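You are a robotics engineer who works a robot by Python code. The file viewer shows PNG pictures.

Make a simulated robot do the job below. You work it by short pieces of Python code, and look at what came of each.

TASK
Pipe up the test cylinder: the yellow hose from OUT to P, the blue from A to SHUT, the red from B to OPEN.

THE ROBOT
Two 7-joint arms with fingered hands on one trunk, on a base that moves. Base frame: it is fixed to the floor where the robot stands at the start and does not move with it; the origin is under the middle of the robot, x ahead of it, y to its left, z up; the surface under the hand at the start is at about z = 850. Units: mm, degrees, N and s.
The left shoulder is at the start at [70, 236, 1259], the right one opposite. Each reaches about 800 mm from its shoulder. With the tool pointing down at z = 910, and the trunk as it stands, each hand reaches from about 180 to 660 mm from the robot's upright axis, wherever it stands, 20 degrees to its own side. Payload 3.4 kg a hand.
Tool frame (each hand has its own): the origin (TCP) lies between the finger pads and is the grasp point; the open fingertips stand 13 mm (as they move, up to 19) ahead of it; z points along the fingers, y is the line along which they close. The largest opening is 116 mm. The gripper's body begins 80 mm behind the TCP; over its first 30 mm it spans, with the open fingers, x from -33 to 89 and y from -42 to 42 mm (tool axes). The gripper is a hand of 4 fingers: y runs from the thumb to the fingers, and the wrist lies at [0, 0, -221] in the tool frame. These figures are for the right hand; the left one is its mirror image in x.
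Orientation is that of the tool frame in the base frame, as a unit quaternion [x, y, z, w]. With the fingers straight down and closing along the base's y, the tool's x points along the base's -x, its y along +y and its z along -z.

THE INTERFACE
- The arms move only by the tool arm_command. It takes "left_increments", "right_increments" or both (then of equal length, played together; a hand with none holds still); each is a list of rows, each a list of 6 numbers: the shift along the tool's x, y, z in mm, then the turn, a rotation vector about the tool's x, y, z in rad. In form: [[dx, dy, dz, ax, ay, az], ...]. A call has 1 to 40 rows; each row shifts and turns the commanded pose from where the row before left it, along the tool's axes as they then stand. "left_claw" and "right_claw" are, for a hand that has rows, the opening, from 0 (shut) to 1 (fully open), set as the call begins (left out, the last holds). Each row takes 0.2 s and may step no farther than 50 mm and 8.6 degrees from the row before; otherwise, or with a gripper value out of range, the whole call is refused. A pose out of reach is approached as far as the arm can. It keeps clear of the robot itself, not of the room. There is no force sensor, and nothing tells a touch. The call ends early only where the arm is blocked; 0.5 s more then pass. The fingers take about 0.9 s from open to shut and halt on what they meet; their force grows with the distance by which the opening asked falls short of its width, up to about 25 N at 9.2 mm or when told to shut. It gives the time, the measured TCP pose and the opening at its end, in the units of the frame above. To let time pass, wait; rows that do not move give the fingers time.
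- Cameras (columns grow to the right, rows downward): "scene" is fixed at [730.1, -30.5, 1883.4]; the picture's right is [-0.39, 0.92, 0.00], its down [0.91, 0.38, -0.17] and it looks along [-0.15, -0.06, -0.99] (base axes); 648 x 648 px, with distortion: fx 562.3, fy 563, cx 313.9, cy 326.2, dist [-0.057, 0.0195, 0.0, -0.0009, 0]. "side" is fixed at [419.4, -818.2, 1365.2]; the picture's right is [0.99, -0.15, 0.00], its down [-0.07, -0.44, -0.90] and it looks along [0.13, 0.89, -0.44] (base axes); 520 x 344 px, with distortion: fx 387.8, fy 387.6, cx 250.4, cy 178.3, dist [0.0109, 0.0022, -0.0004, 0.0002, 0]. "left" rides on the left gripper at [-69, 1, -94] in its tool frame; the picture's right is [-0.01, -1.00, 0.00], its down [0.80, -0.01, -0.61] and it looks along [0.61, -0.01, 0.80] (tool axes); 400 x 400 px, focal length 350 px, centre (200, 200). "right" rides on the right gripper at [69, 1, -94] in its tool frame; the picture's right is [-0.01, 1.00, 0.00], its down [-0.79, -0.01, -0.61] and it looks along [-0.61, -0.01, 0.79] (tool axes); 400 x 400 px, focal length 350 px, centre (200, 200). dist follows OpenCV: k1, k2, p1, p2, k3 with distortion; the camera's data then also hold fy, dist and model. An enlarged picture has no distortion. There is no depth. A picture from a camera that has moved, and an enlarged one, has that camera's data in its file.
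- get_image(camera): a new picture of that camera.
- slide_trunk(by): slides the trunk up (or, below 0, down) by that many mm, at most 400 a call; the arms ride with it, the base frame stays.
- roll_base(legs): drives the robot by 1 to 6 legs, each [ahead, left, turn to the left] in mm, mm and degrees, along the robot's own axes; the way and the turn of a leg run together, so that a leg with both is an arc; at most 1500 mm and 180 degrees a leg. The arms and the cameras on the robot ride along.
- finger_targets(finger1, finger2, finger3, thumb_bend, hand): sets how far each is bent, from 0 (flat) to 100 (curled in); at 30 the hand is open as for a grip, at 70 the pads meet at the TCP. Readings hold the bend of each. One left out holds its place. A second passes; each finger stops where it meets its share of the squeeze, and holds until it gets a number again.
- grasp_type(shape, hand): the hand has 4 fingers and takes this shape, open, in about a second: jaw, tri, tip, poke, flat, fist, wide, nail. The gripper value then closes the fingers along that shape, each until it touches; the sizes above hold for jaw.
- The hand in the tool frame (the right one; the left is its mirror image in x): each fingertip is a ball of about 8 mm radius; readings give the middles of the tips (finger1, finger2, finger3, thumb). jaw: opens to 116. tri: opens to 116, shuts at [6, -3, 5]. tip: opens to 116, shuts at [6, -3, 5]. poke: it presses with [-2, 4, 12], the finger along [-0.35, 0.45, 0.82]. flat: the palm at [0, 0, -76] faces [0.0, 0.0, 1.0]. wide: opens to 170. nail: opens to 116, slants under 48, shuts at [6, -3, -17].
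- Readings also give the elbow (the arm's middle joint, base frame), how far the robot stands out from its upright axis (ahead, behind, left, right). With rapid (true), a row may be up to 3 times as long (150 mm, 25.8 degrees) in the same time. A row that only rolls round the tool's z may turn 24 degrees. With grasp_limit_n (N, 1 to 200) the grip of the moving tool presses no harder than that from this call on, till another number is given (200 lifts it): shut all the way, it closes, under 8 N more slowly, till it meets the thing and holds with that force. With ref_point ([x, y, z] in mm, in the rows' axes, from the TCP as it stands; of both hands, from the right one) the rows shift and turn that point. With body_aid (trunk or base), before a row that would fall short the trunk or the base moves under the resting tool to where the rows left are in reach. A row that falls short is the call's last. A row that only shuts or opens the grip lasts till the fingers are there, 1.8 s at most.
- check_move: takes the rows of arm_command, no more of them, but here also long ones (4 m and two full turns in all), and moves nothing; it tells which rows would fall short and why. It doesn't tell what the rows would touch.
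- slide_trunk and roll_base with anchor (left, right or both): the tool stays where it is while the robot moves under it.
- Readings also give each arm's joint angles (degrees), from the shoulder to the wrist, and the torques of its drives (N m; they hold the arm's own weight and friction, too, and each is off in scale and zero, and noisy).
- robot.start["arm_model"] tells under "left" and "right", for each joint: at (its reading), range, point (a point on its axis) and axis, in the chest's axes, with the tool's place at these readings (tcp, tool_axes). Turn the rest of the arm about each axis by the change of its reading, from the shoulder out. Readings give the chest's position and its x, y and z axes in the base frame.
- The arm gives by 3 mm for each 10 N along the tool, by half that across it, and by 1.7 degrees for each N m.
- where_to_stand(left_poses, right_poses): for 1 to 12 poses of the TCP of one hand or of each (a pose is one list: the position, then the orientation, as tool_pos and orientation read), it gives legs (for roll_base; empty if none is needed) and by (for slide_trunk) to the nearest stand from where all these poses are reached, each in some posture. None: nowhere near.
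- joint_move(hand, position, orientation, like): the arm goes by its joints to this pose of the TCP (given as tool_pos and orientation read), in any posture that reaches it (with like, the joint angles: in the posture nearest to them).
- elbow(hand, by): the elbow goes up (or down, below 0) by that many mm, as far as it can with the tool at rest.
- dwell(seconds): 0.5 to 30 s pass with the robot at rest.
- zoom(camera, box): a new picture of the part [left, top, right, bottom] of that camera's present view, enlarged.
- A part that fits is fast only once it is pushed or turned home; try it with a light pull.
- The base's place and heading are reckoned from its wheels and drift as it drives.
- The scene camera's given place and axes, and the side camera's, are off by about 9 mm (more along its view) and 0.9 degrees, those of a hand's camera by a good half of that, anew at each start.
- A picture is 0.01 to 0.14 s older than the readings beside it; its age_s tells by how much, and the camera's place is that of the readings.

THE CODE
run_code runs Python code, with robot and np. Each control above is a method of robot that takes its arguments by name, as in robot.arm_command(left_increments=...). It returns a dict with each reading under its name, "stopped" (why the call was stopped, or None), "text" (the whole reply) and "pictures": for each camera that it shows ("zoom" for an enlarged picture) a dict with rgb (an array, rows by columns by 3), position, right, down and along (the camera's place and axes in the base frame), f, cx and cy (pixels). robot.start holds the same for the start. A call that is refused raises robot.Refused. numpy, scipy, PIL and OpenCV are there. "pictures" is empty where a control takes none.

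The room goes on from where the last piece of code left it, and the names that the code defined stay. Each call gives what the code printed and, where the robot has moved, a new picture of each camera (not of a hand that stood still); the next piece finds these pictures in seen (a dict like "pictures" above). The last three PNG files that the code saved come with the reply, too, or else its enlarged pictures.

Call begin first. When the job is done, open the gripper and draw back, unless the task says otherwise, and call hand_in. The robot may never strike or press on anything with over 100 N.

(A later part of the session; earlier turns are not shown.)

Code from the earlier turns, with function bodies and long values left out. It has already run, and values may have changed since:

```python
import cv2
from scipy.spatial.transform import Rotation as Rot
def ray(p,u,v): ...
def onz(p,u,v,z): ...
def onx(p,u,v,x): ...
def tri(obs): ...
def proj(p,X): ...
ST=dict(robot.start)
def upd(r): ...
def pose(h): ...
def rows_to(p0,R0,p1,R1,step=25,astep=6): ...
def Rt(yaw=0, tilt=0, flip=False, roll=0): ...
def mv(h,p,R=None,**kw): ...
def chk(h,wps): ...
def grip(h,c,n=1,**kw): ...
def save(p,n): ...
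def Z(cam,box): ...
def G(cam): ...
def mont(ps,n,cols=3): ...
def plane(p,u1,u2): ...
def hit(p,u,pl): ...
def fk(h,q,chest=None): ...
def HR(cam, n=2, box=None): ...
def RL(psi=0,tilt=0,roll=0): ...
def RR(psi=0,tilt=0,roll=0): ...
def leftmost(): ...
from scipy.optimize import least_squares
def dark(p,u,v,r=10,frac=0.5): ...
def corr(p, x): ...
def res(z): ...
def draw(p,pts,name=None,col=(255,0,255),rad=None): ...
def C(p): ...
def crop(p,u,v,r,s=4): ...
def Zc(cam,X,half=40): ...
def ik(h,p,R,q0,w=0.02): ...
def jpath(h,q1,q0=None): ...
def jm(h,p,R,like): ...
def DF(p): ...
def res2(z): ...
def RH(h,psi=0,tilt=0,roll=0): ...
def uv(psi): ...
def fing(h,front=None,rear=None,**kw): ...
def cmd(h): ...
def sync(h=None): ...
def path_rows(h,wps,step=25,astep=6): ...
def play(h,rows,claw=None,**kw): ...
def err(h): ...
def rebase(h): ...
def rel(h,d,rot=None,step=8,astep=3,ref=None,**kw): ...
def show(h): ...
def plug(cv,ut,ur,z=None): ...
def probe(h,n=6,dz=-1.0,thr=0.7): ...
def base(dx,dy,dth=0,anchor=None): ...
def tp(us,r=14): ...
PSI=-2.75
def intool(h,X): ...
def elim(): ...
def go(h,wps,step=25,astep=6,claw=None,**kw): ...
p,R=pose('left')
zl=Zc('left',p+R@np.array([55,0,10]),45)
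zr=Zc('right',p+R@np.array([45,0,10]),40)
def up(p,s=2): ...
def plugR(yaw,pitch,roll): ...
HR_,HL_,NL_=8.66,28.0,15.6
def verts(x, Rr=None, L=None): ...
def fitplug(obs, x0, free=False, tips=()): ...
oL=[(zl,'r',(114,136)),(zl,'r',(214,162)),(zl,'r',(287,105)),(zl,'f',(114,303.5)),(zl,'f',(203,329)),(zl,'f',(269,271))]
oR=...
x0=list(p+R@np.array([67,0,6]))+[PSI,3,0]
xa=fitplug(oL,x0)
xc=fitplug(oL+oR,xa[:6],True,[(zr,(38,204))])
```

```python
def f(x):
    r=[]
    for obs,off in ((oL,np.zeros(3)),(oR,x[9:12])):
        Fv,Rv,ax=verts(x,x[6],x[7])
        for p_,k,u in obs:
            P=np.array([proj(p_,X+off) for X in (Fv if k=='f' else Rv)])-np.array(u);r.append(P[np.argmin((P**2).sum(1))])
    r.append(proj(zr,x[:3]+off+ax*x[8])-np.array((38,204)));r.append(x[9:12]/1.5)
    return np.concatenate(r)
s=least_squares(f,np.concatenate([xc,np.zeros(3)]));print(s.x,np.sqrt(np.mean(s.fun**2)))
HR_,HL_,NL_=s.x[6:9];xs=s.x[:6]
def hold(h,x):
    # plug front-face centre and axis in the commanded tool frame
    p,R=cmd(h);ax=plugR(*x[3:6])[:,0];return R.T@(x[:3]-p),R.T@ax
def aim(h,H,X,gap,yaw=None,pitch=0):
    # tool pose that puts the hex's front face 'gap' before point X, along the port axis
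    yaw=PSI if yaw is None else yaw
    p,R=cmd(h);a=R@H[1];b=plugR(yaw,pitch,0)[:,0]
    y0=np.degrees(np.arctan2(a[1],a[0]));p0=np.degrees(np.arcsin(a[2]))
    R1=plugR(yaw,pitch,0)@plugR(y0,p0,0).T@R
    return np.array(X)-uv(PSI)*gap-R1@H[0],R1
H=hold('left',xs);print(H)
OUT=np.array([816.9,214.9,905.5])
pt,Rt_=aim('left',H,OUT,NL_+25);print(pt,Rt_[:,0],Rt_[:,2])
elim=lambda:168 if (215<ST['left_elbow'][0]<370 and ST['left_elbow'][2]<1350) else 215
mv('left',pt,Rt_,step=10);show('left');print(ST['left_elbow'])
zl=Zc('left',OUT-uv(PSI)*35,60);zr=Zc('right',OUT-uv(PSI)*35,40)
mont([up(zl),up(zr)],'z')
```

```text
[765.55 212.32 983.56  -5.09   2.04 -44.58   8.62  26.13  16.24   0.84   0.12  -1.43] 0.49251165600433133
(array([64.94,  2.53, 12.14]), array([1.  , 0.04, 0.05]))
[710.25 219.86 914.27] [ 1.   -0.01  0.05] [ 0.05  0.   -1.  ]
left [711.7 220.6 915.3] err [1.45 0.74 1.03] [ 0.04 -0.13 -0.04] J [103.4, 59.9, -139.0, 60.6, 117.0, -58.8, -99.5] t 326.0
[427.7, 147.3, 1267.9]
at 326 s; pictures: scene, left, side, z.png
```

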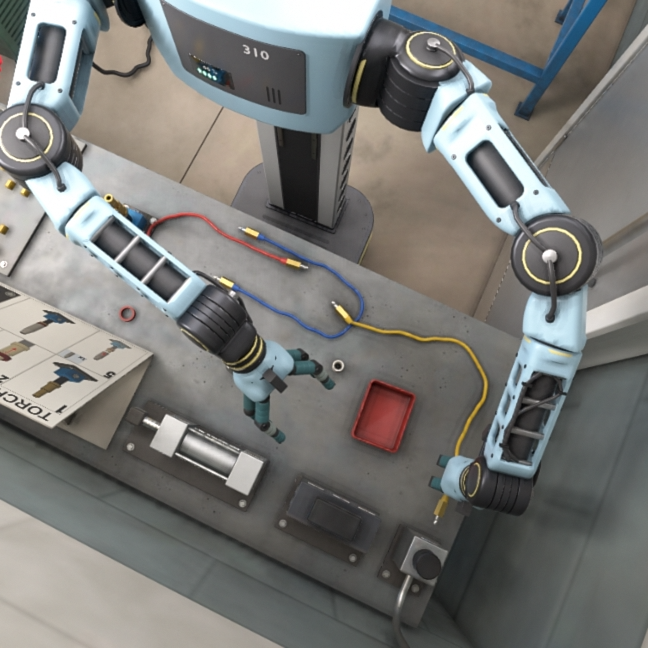

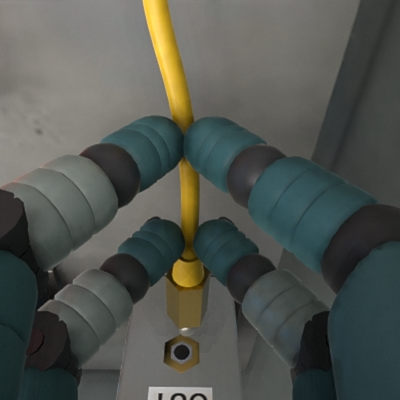

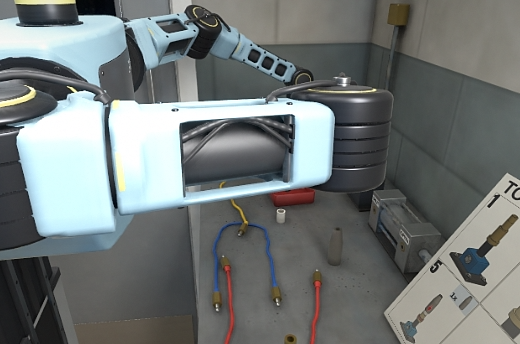

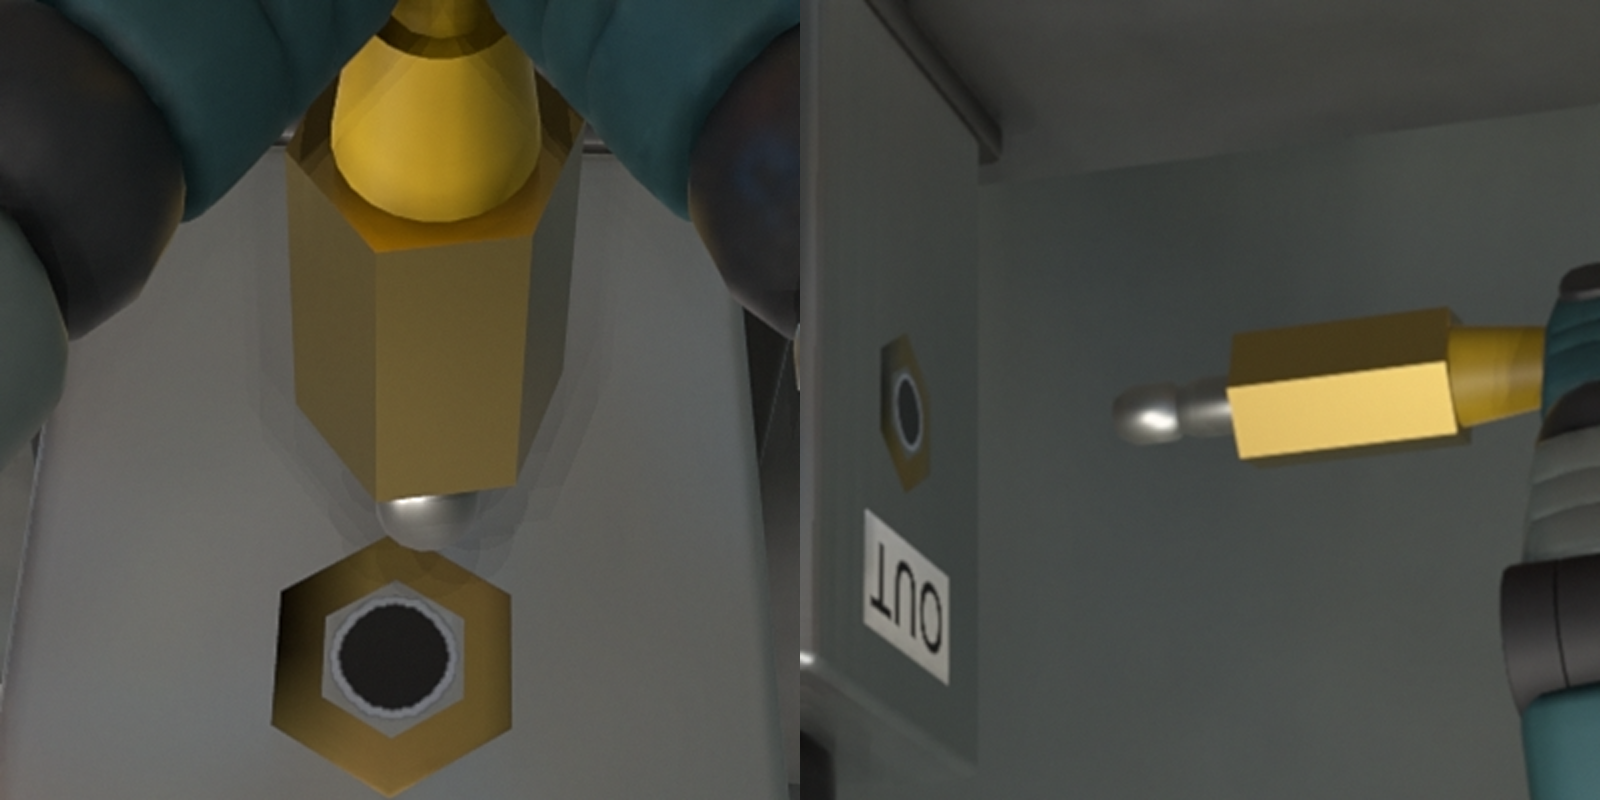

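```python
def h2(u): return (u[0]/2,u[1]/2)
def measure(zl,zr,Lr,Lf,Lp,Rr,Rf,Rtip,Rp,x0):
    oL=[(zl,'r',h2(u)) for u in Lr]+[(zl,'f',h2(u)) for u in Lf]
    sh=lambda u:h2((u[0]-800,u[1]))
    oR=[(zr,'r',sh(u)) for u in Rr]+[(zr,'f',sh(u)) for u in Rf]
    def f(x):
        r=[];Fv,Rv,ax=verts(x)
        for obs,off in ((oL,np.zeros(3)),(oR,x[9:12])):
            for p_,k,u in obs:
                P=np.array([proj(p_,X+off) for X in (Fv if k=='f' else Rv)])-np.array(u);r.append(P[np.argmin((P**2).sum(1))])
        if Rtip: r.append(proj(zr,x[:3]+off+ax*NL_)-np.array(sh(Rtip)))
        r.append(2*(proj(zl,x[6:9])-np.array(h2(Lp))));r.append(2*(proj(zr,x[6:9]+off)-np.array(sh(Rp))));r.append(x[9:12]/1.5)
        return np.concatenate(r)
    X0=tri([(zl,*h2(Lp)),(zr,*sh(Rp))])[0]
    best=None
    for ro in range(-30,30,10):
        s=least_squares(f,np.concatenate([x0[:5],[ro],X0,np.zeros(3)]))
        if best is None or s.cost<best.cost:best=s
    x=best.x;ax=plugR(*x[3:6])[:,0];B=plugR(PSI,0,0)
    print('rms',round(float(np.sqrt(np.mean(best.fun**2))),2),'plug',x[:6],'port',x[6:9],'off',x[9:])
    print('tip - port (along, left, up)',B.T@(x[:3]+ax*NL_-x[6:9]),'face - port',B.T@(x[:3]-x[6:9]))
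    return x[:6],x[6:9]
def guess(h,H):
    p,R=cmd(h);return np.array(list(p+R@H[0])+[PSI,0,0])
xs,X=measure(zl,zr,[(287,163),(377,252),(532,237)],[(297,402),(377,501),(515,485),(562,372)],(393,657),[(1448,308),(1447,361),(1458,432)],[(1233,335),(1227,388),(1240,459)],(1113,418),(908,411),guess('left',H))
H=hold('left',xs);print(H);OUT=X
pt,Rt_=aim('left',H,OUT,NL_+5);print(pt,Rt_[:,0],Rt_[:,2])
mv('left',pt,Rt_,step=6);show('left')
zl=Zc('left',OUT-uv(PSI)*25,50);zr=Zc('right',OUT-uv(PSI)*22,34)
mont([up(zl),up(zr)],'z')
```

```text
rms 1.04 plug [778.3  218.69 906.87  -1.93   0.2   -9.12] port [820.64 214.84 904.13] off [-1.39  0.1  -1.38]
tip - port (along, left, up) [-26.24   2.05   2.79] face - port [-42.48   1.82   2.73]
(array([67.58,  0.69, 10.91]), array([1.  , 0.03, 0.05]))
[731.43 218.   911.77] [ 1.   -0.02  0.05] [ 0.05  0.   -1.  ]
left [734.5 217.7 910.5] err [ 3.07 -0.3  -1.27] [-0.29 -0.21 -0.15] J [95.7, 55.8, -130.7, 51.5, 117.6, -61.9, -103.2] t 329.6
at 330 s; pictures: scene, left, side, z.png
```

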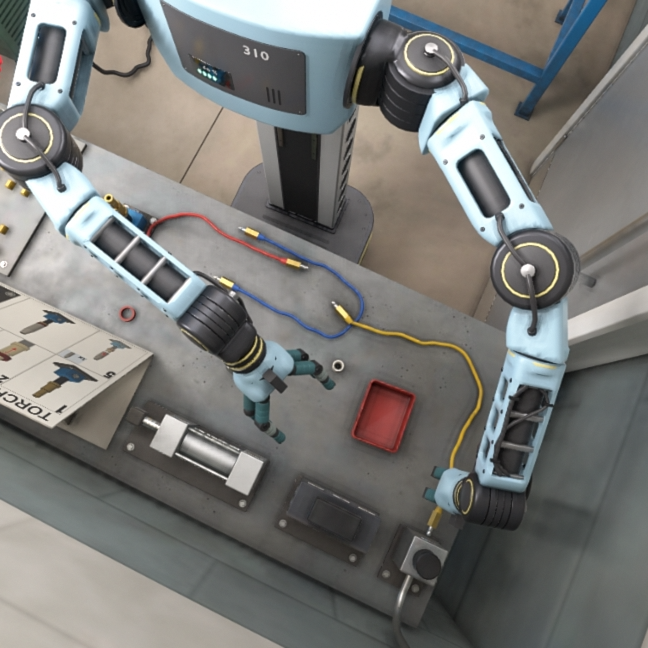

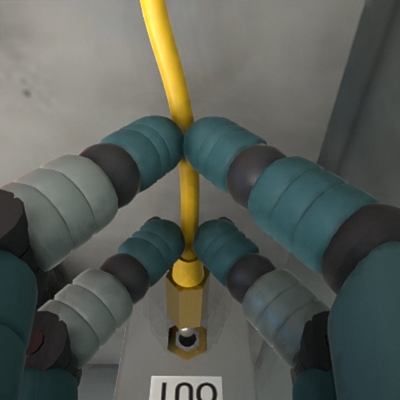

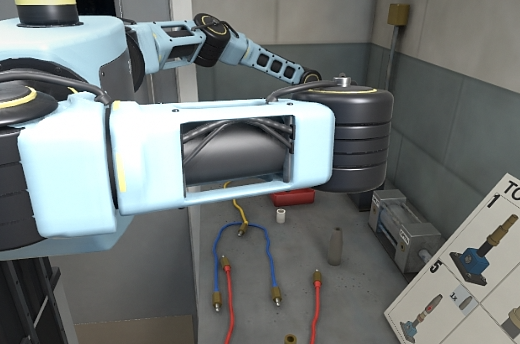

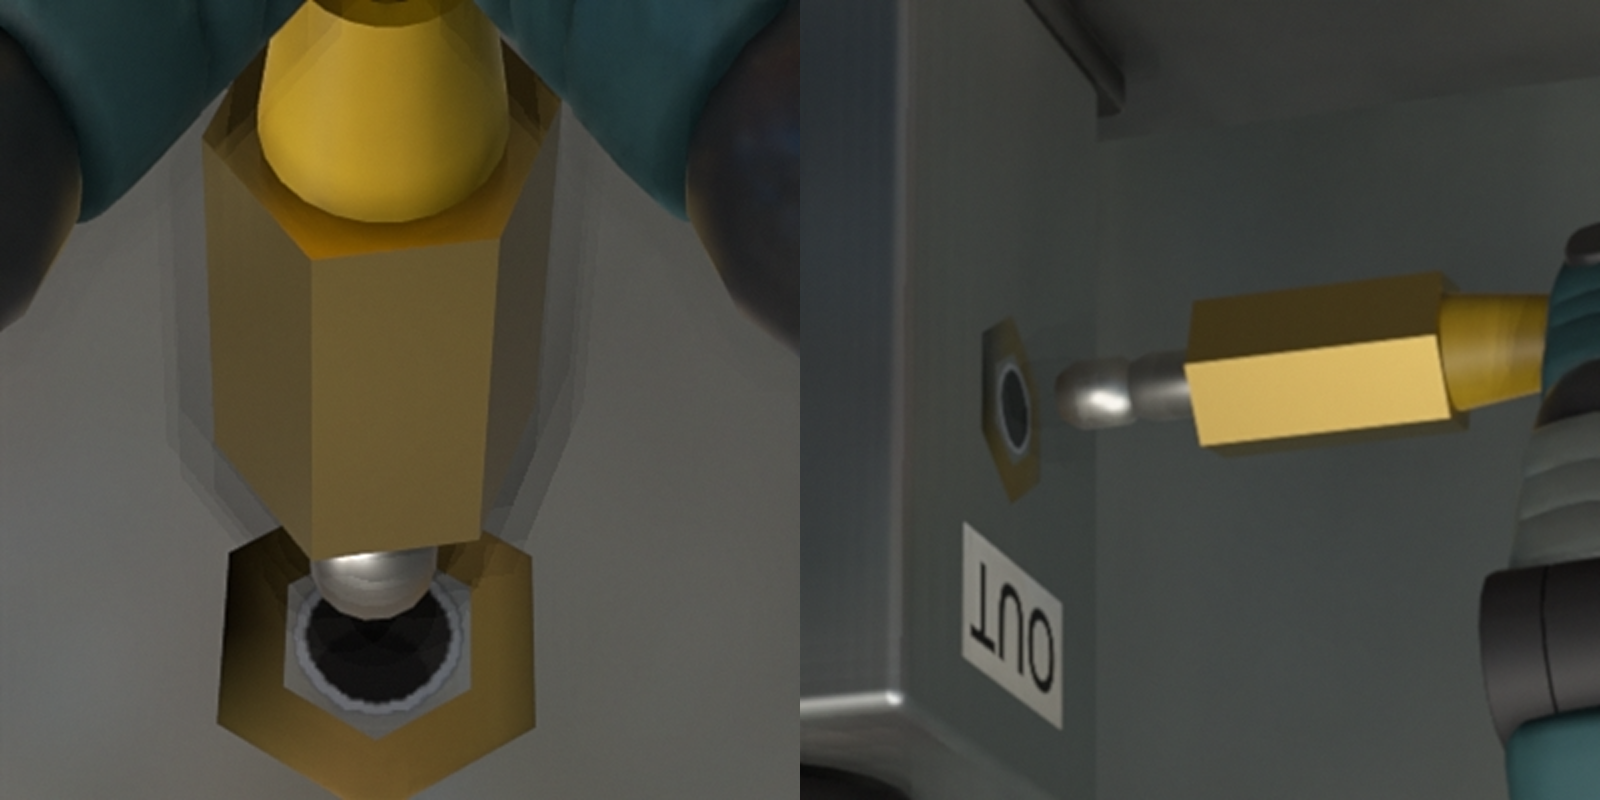

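```python
xs,X=measure(zl,zr,[(204,141),(313,260),(499,239)],[(218,447),(313,559),(480,540)],(379,634),[(1440,272),(1434,336),(1450,417)],[(1194,302),(1186,366),(1202,446)],(1056,398),(1015,406),guess('left',H))
H=hold('left',xs);OUT=X
def jac(h):
    P,R,pts=fk(h,ST[h+'_joint angles']);q=np.array(ST[h+'_joint angles'],float);J=np.zeros((6,7))
    for i in range(7):
        d=q.copy();d[i]+=0.1;P1,R1,_=fk(h,d);J[:3,i]=(P1-P)/1000/np.radians(0.1);J[3:,i]=Rot.from_matrix(R1@R.T).as_rotvec()/np.radians(0.1)
    return J
def force(h,t0):
    # force that the tool exerts (base axes), from the change of the drives' torques
    dt=np.array(ST[h+'_joint torques'])-t0;W=np.array([.4,.4,.25,.25,.08,.08,.05])
    return np.linalg.lstsq(jac(h)[:3].T/W[:,None],dt/W,rcond=None)[0]
pt,Rt_=aim('left',H,OUT,NL_+2);mv('left',pt,Rt_,step=3)
t0=np.array(ST['left_joint torques']);ims=[];ims2=[]
for i in range(4):
    rel('left',uv(PSI)*3);print(i,err('left')[0],force('left',t0),ST['left_joint torques'])
    ims.append(Zc('right',OUT-uv(PSI)*22,34));ims2.append(Zc('left',OUT-uv(PSI)*25,60))
mont(ims+ims2,'z',4)
```

```text
rms 0.78 plug [797.82 214.72 904.26  -2.91   0.38  -9.4 ] port [819.23 214.   904.74] off [-0.2   0.94 -2.11]
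tip - port (along, left, up) [-5.18 -0.36 -0.37] face - port [-21.42  -0.31  -0.48]
0 [ 0.65 -0.43  1.3 ] [-0.24  0.17  0.41] [12.79, -0.51, 3.8, -1.52, -0.11, -0.09, 0.17]
1 [ 0.45 -0.09  1.3 ] [-0.    0.45 -0.48] [12.13, 0.8, 4.07, -1.24, -0.14, -0.01, 0.16]
2 [-1.75 -0.24  0.6 ] [ 2.49 -0.06 -0.13] [12.99, -0.73, 4.78, -1.59, 0.11, 0.49, 0.09]
3 [-2.94 -1.6   2.  ] [ 5.28 -0.1   0.29] [14.27, -1.62, 5.42, -1.79, 0.28, 1.1, 0.09]
at 333 s; pictures: scene, left, side, z.png
```

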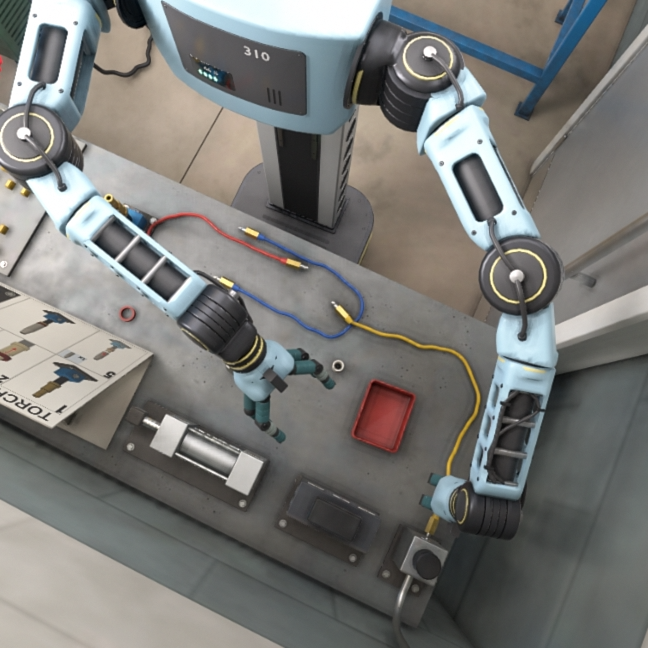

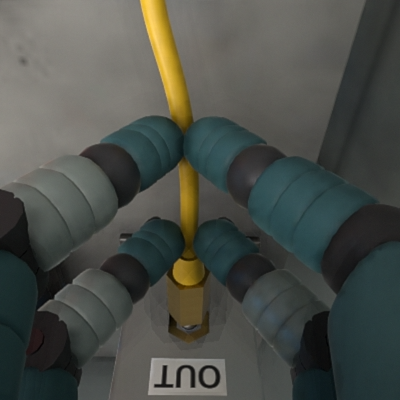

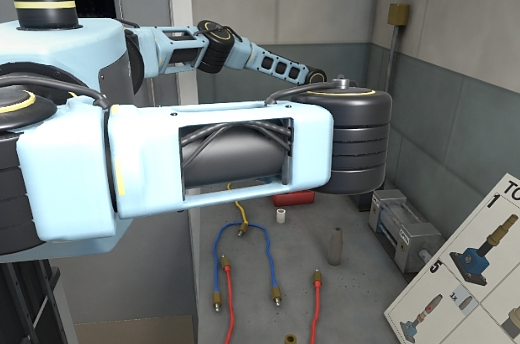

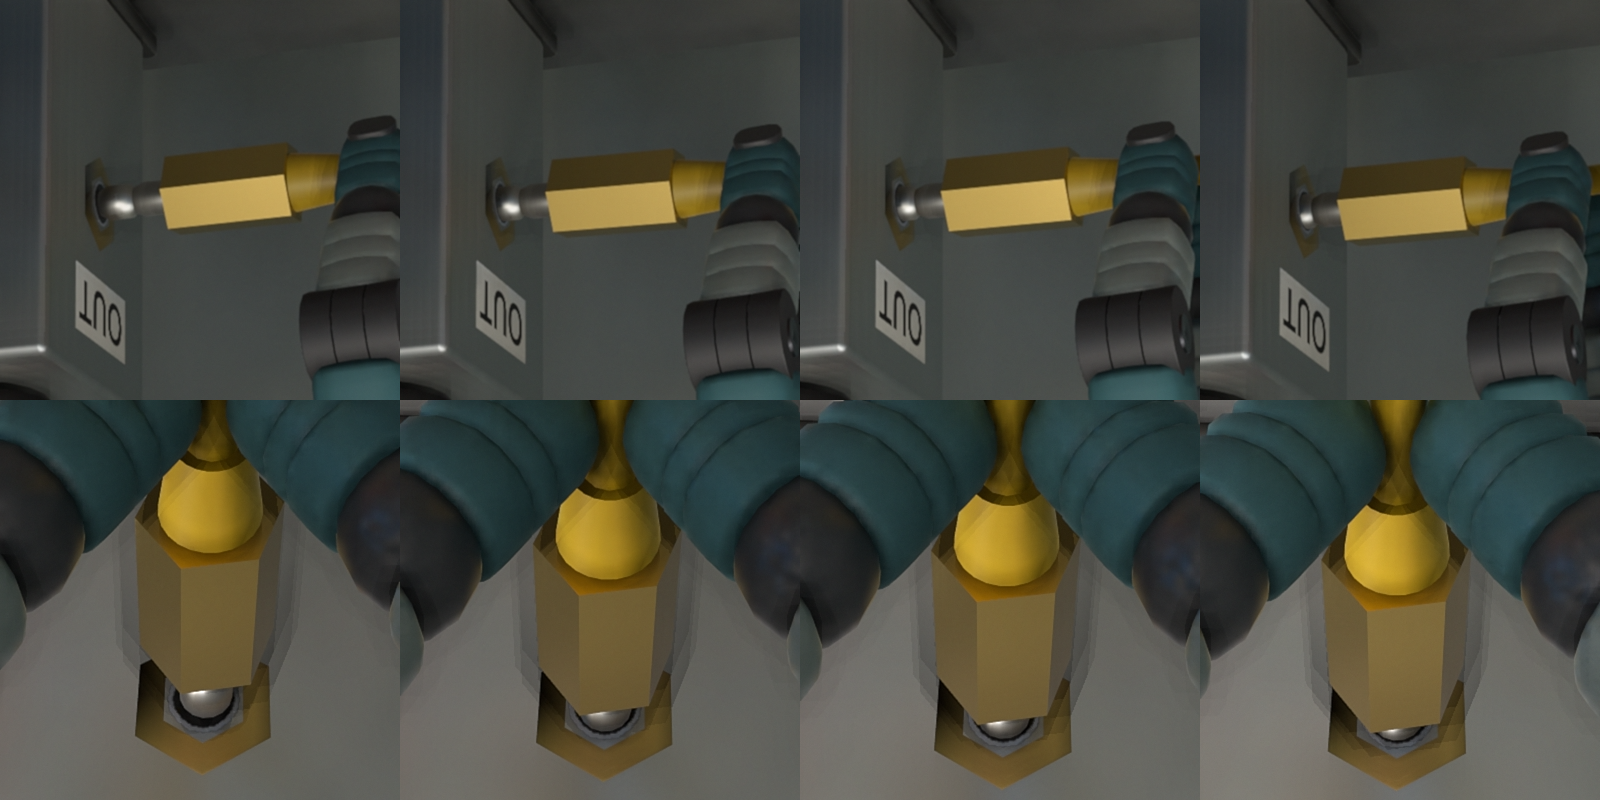

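```python
def push(h,X,n,d=3,fmax=16,other='right',half=34):
    ims=[];ims2=[]
    for i in range(n):
        rel(h,uv(PSI)*d);F=force(h,t0);print(i,err(h)[0],F)
        ims.append(Zc(other,X-uv(PSI)*22,half));ims2.append(Zc(h,X-uv(PSI)*25,60))
        if abs(F[0])>fmax:break
    mont(ims+ims2,'z',len(ims))
push('left',OUT,4)
```

```text
0 [-2.04 -1.26  0.6 ] [5.69 0.16 0.17]
1 [-2.94 -0.81  0.5 ] [8.04 0.48 0.51]
2 [-6.63 -0.17  1.1 ] [11.4  -0.18  1.06]
3 [-4.63  0.68  1.8 ] [10.81  0.59 -0.15]
at 336 s; pictures: scene, left, side, z.png
```

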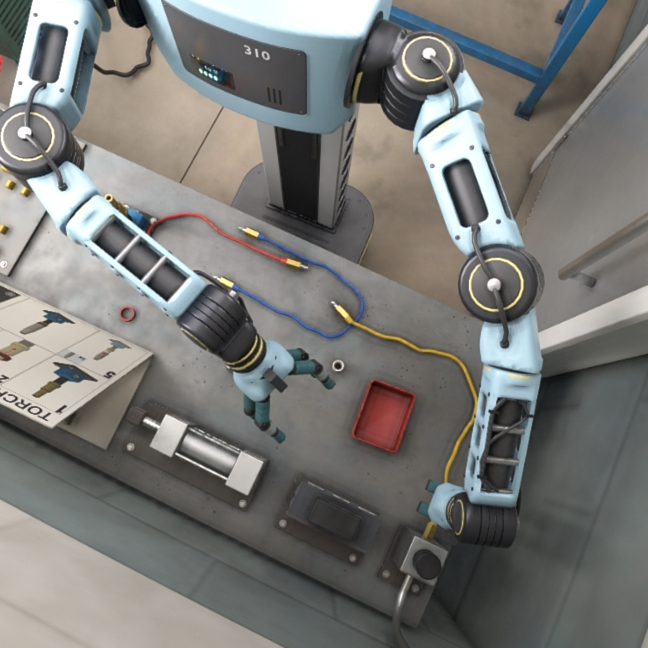

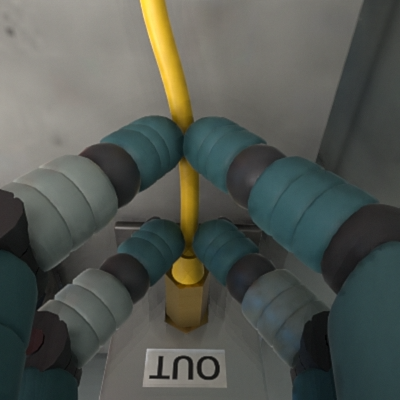

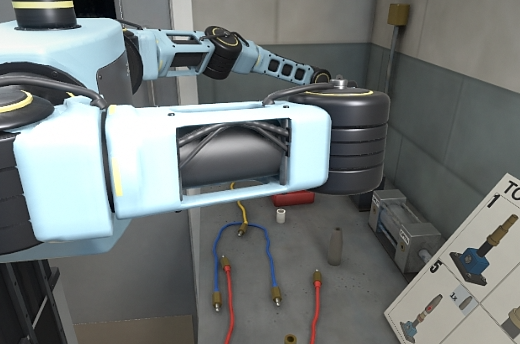

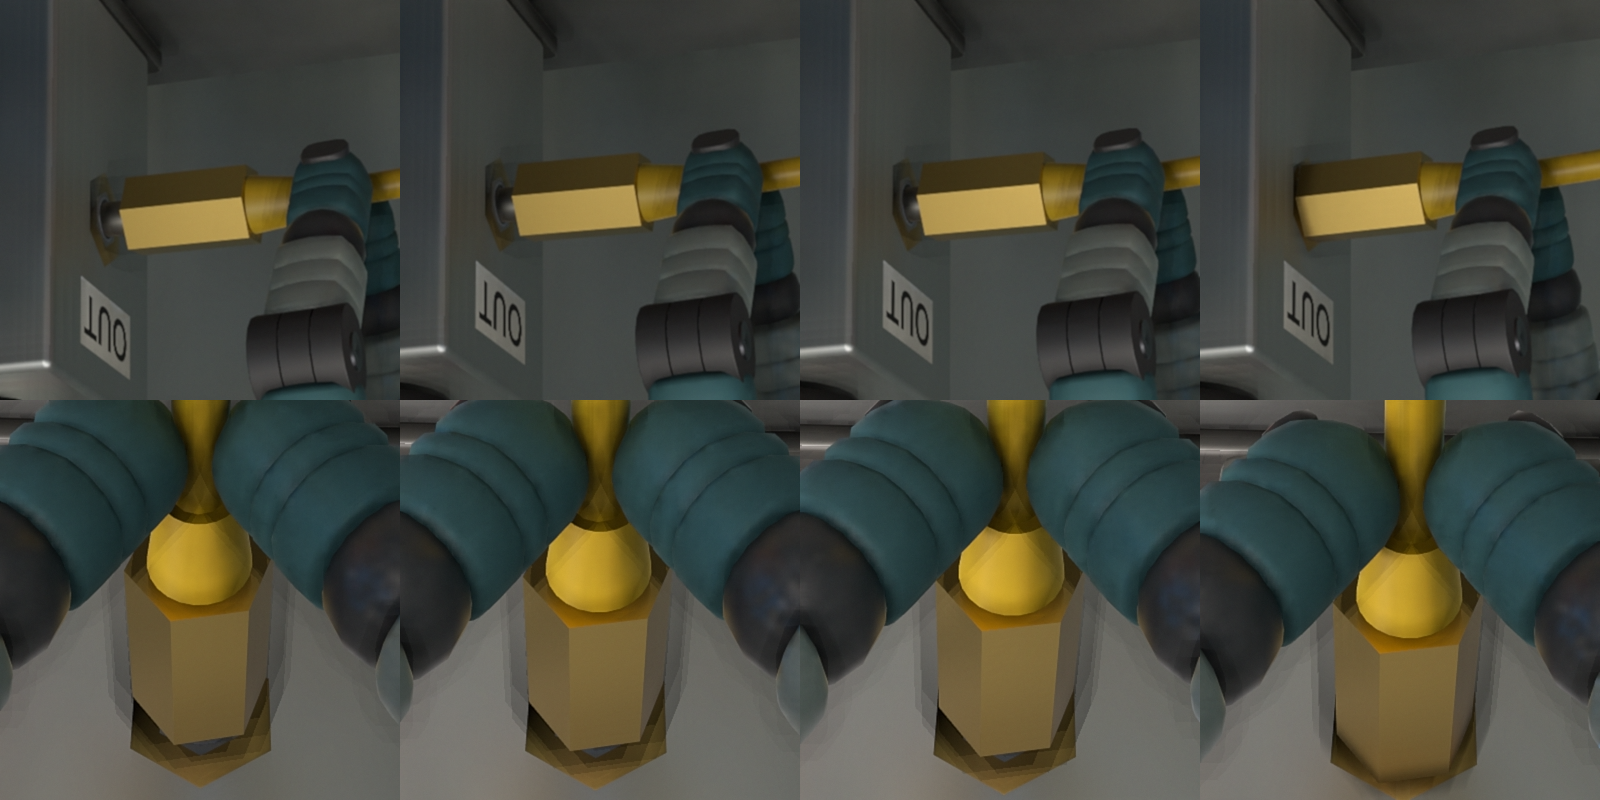

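```python
def seat(h,X,other='right',half=34,extra=2):
    ims=[]
    rel(h,uv(PSI)*extra);F=force(h,t0);print('press',F);ims.append(Zc(other,X-uv(PSI)*22,half))
    rel(h,-uv(PSI)*max(F[0],0)*0.55,step=3);print('slack',force(h,t0));ims.append(Zc(other,X-uv(PSI)*22,half))
    for i in range(6):
        rel(h,-uv(PSI)*1.5);F=force(h,t0);print('pull',F)
        if F[0]<-3.2:break
    ims.append(Zc(other,X-uv(PSI)*22,half))
    rel(h,uv(PSI)*(-F[0]*0.6+1));print('rest',force(h,t0));ims.append(Zc(other,X-uv(PSI)*22,half))
    mont(ims,'z',4)
seat('left',OUT)
```

```text
press [13.08 -0.24  1.64]
slack [ 2.87 -0.18  1.02]
pull [-1.44 -0.86  0.42]
pull [-4.14 -0.64  0.83]
rest [0.15 0.46 1.57]
at 340 s; pictures: scene, side, z.png
```

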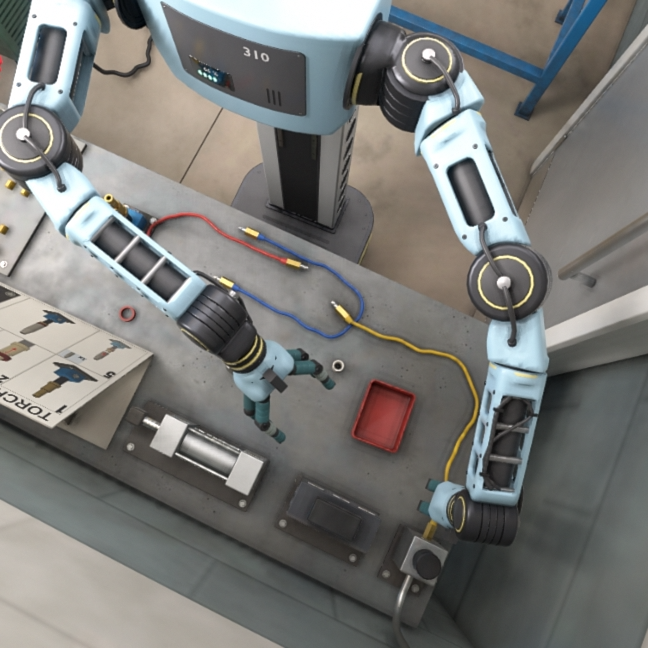

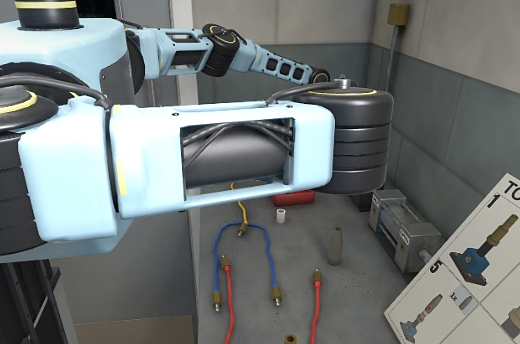

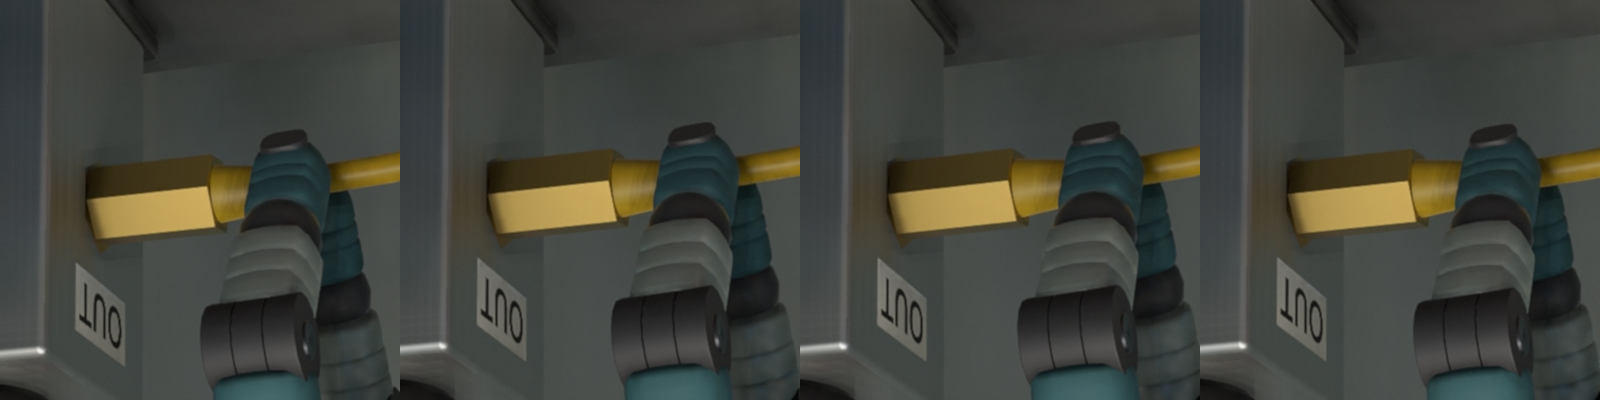

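```python
grip('left',0.14,2,grasp_limit_n=200)
rel('left',[-3,0,40],step=10)
rel('left',[-20,-20,50],step=15)
z1=Zc('right',OUT-uv(PSI)*30,45);save(z1,'z')
go('right',[([660,-200,1090],RR(60,15)),([620,-370,1130],RR(30,0))]);show('right');print(ST['right_elbow'])
a=Zc('scene',[530,-20,850],70);save(a,'z2')
```

```text
right [ 620.1 -370.6 1129.8] err [ 0.1 -0.6 -0.2] [-0.11 -0.03 -0.09] J [113.0, 28.6, -98.1, 105.1, -69.9, 87.9, 134.7] t 347.1
[508.8, -658.8, 1354.7]
at 347 s; pictures: scene, right, left, side, z.png, z2.png
```

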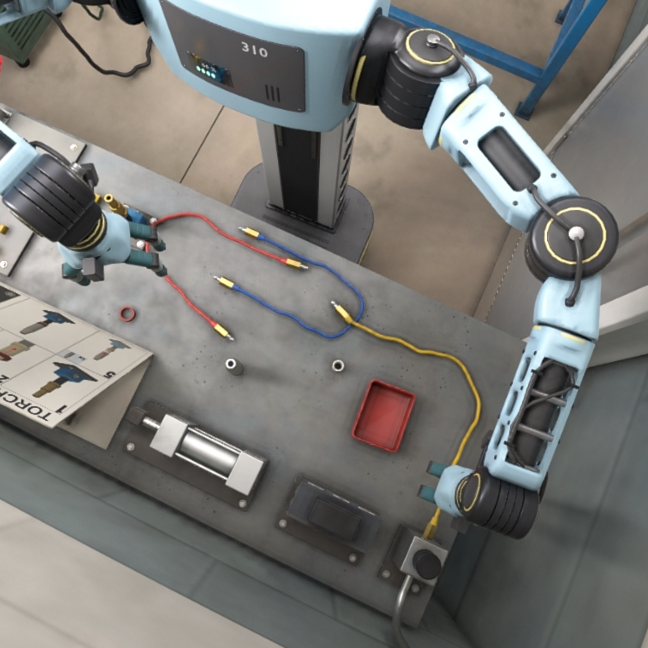

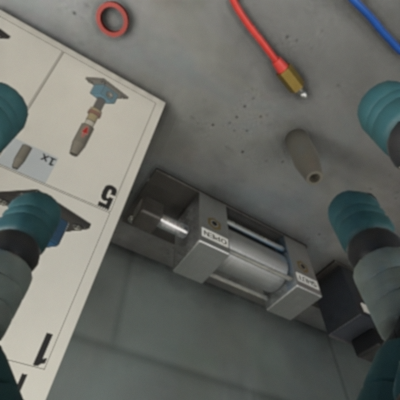

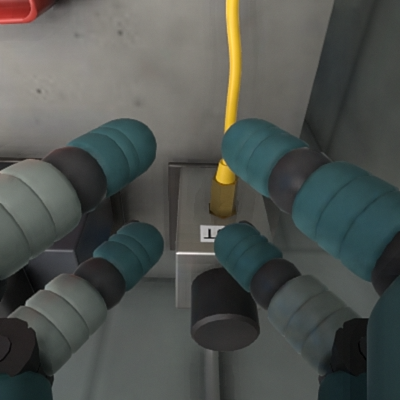

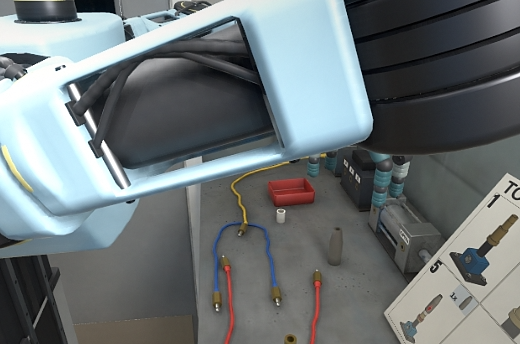

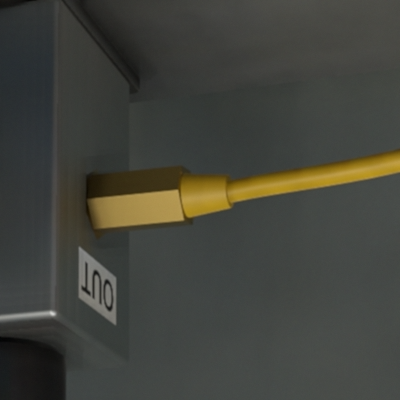

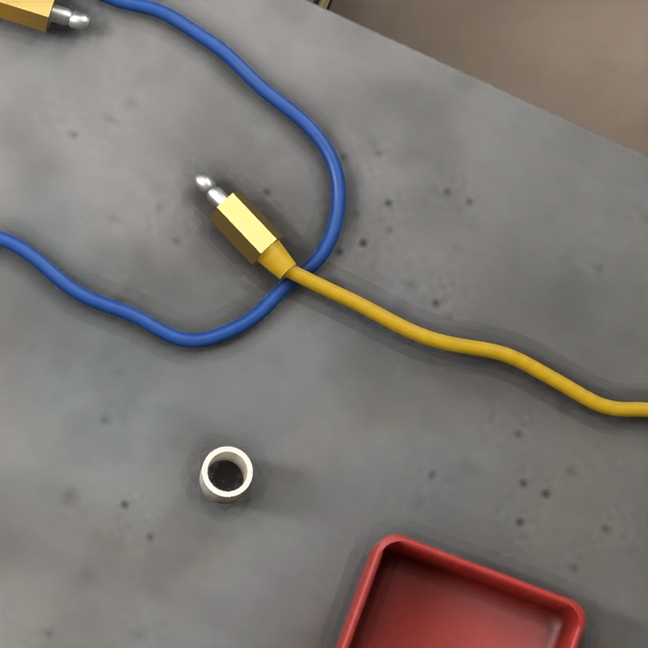

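```python
mv('right',[620,-320,1130],RR(30,0));rel('left',[0,0,40],step=20)
base(0,-45);print(ST['right_elbow'],ST['left_elbow'])
tip,psi=plug(a,(198,176),(290,270),858);print([onz(a,*u,853) for u in [(340,297),(400,328),(440,341)]])
grip('left',0.3,1)
go('left',[([640,80,1040],RL(-40)),([530,30,960],RL(-90))]);show('left');print(ST['left_elbow'])
v=HR('left',2);save(v,'z')
```

```text
[199.9, -357.8, -0.2] [208.6, -355.2, 1254.7] [730.1, 152.7, 1043.0] [620.2, -362.4, 1129.8]
[524.4, -655.1, 1356.6] [416.5, 110.9, 1295.6]
tip [494.84 -89.6  858.  ] len 53.5 psi -113.8
[array([517.85, -17.84, 853.  ]), array([520.3 ,   9.23, 853.  ]), array([519.  ,  26.08, 853.  ])]
left [529.1  30.3 961.1] err [-0.9  0.3  1.1] [-0.16  0.16 -0.16] J [108.8, 101.4, -121.7, 128.5, 78.9, -82.0, -151.2] t 360.8
[249.7, 150.1, 1232.3]
at 361 s; pictures: scene, right, left, side, z.png
```

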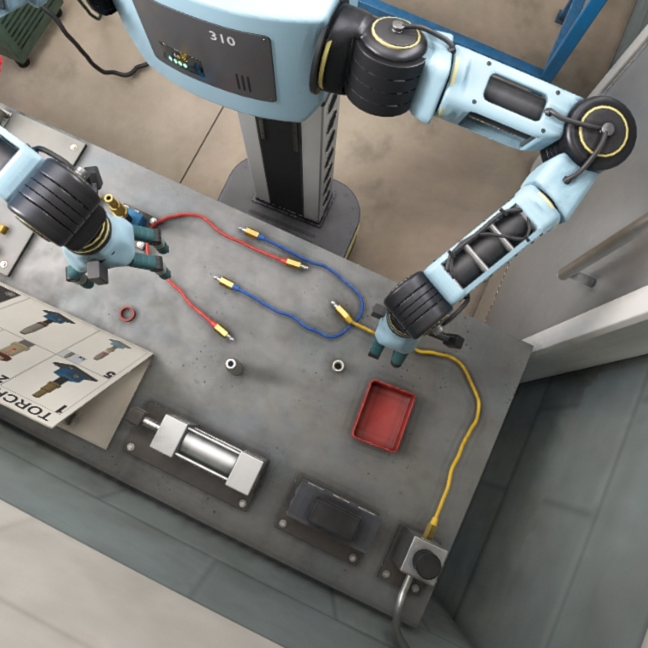

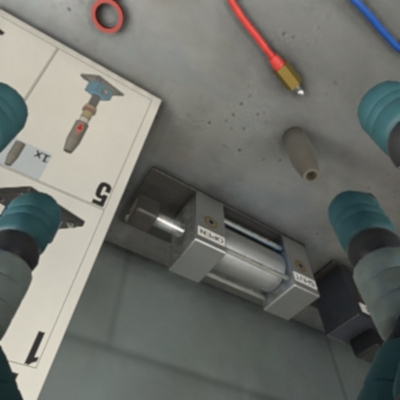

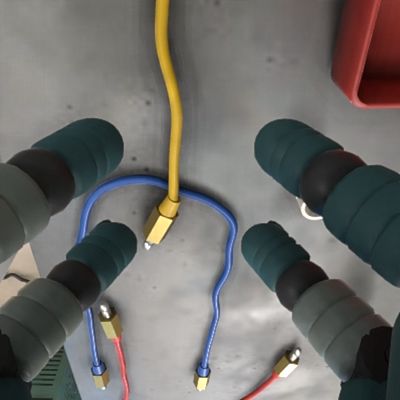

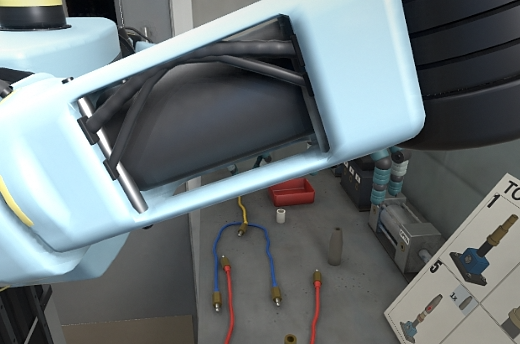

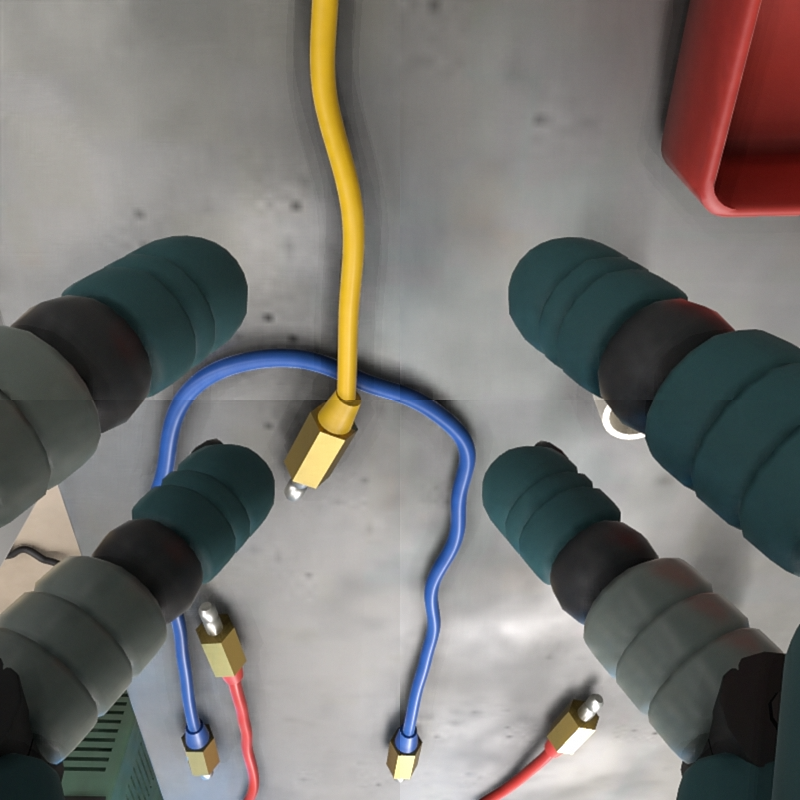

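```python
cv=C(v);pts=[onz(cv,*u,z_) for u,z_ in [((346,402),858),((349,330),856),((353,250),854),((350,195),853)]];print(pts)
f_=pts[1];r_=pts[3];d=f_-r_;psi=np.degrees(np.arctan2(d[1],d[0]));print(psi,np.linalg.norm(pts[0]-f_))
LOFF=2.6 # the left camera sees the fingers' midline this far to the tool's -y
def pick(h,front,psi,open_=0.13,lift=32,look=True):
    R=RH(h,psi);tcp=np.array(front)-uv(psi)*19+(R[:,1]*LOFF if h=='left' else 0)
    tcp=tcp-err(h)[0]*0.5
    grip(h,open_,1)
    go(h,[([tcp[0],tcp[1],max(cmd(h)[0][2],900)],R),([tcp[0],tcp[1],885],None)],step=15)
    mv(h,[tcp[0],tcp[1],868],None,step=7);show(h)
def close(h,lift=32):
    probe(h,8)
    v0=HR(h,1,(100,110,300,310))
    r=grip(h,0,1,grasp_limit_n=6);print(r[h+'_fingertips'],r[h+'_joint torques'][0],err(h)[0])
    v1=HR(h,1,(100,110,300,310))
    rel(h,[0,0,lift],step=8);print(ST[h+'_fingertips'])
    r=grip(h,0,1,grasp_limit_n=16);print(r[h+'_fingertips'])
    v2=HR(h,1,(80,110,320,350));mont([v0,v1,v2],'z')
pick('left',f_,psi)
close('left',40)
```

```text
[array([515.62, -45.3 , 858.  ]), array([517.47, -18.86, 856.  ]), array([519.45,   6.82, 854.  ]), array([519.11,  22.68, 853.  ])]
-92.26673407517781 26.58506967191831
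left [515.8  -0.5 868. ] err [-0.27 -0.58 -0.  ] [ 0.08 -0.08 -0.16] J [96.1, 90.9, -130.4, 126.0, 67.9, -62.8, -141.9] t 366.6
867.0 [515.5  -0.2 868. ] [-0.57 -0.28  1.  ] 5.02
866.0 [514.9   0.1 867.3] [-1.17  0.02  1.3 ] 4.35
865.0 [515.7   0.1 865.4] [-0.37  0.02  0.4 ] 4.3
864.0 [515.3   1.3 864.7] [-0.77  1.22  0.7 ] 4.25
863.0 [515.5  -0.8 863.6] [-0.57 -0.88  0.6 ] 4.49
862.0 [515.5  -0.9 863.5] [-0.57 -0.98  1.5 ] 3.26
[[-19.1, 10.6, 5.9], [19.3, 9.6, 6.1], [19.1, -10.5, 6.4], [-18.5, -9.4, 5.8]] 3.08 [0.23 1.12 3.2 ]
[[-19.3, 9.4, 5.8], [18.1, 9.6, 5.6], [19.1, -10.5, 6.4], [-18.5, -9.4, 5.8]]
[[-19.3, 9.4, 5.8], [18.1, 9.6, 5.6], [19.1, -10.5, 6.4], [-18.5, -9.4, 5.8]]
at 373 s; pictures: scene, left, side, z.png
```

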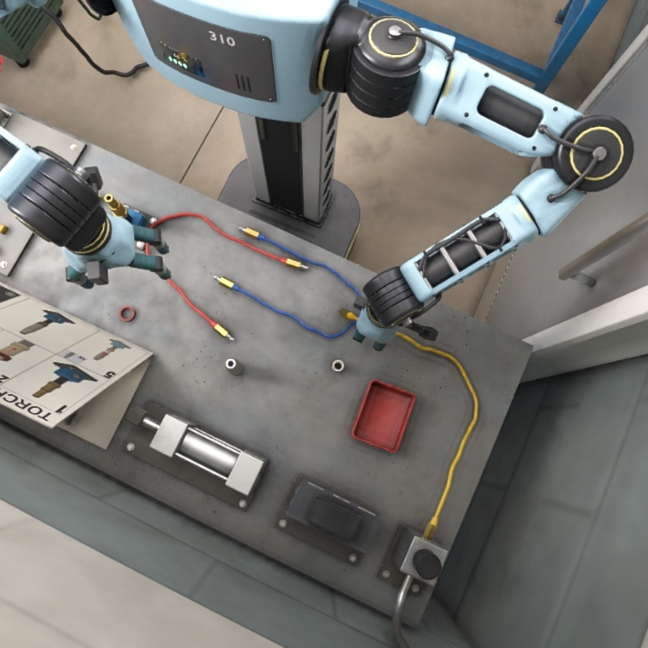

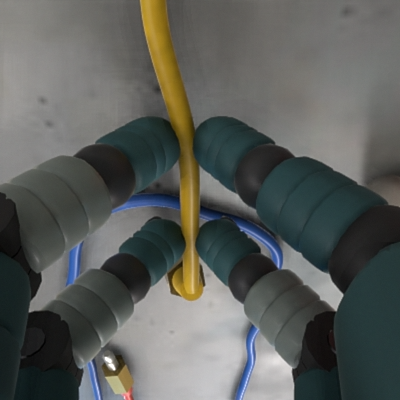

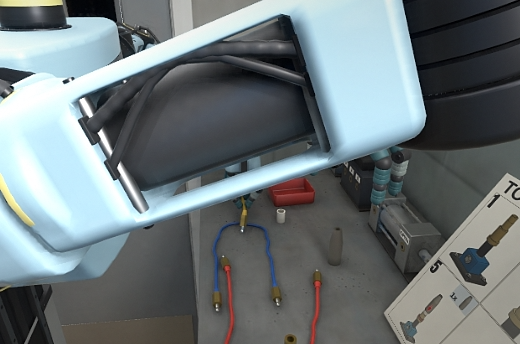

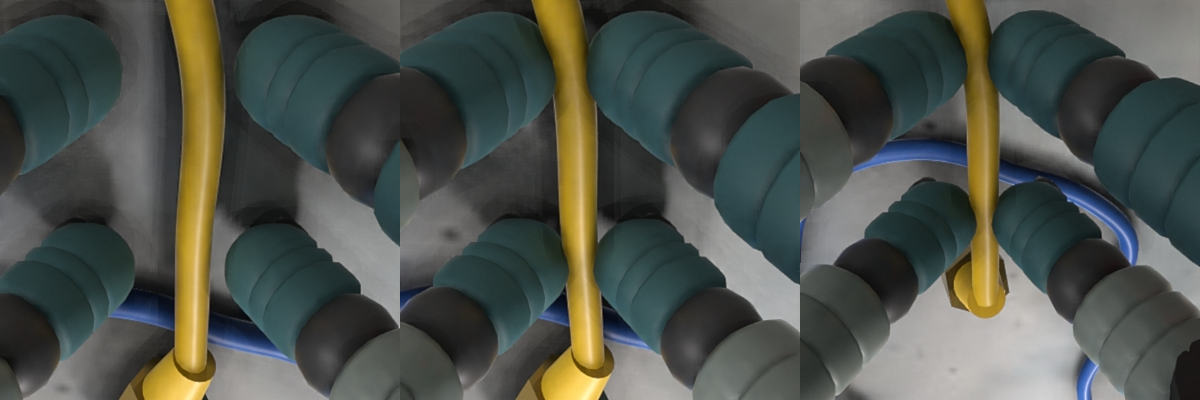

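```python
rel('left',[0,0,12])
mv('left',[535,55,915],RL(-80),step=10)
mv('left',[529,88,867],RL(-80),step=6)
rel('left',-uv(-80)*12,step=4);show('left');print(ST['left_elbow'])
grip('left',0.2,2,grasp_limit_n=200)
rel('left',[0,0,22],step=8)
rel('left',uv(-80)*40,step=10)
v=HR('left',2);save(v,'z')
```

```text
left [527.8  99.4 867.5] err [ 0.88 -0.42  0.5 ] [ 0.15  0.18 -0.18] J [93.2, 97.3, -123.8, 111.5, 77.2, -62.0, -152.6] t 382.1
[263.2, 151.1, 1238.6]
at 386 s; pictures: scene, left, side, z.png
```

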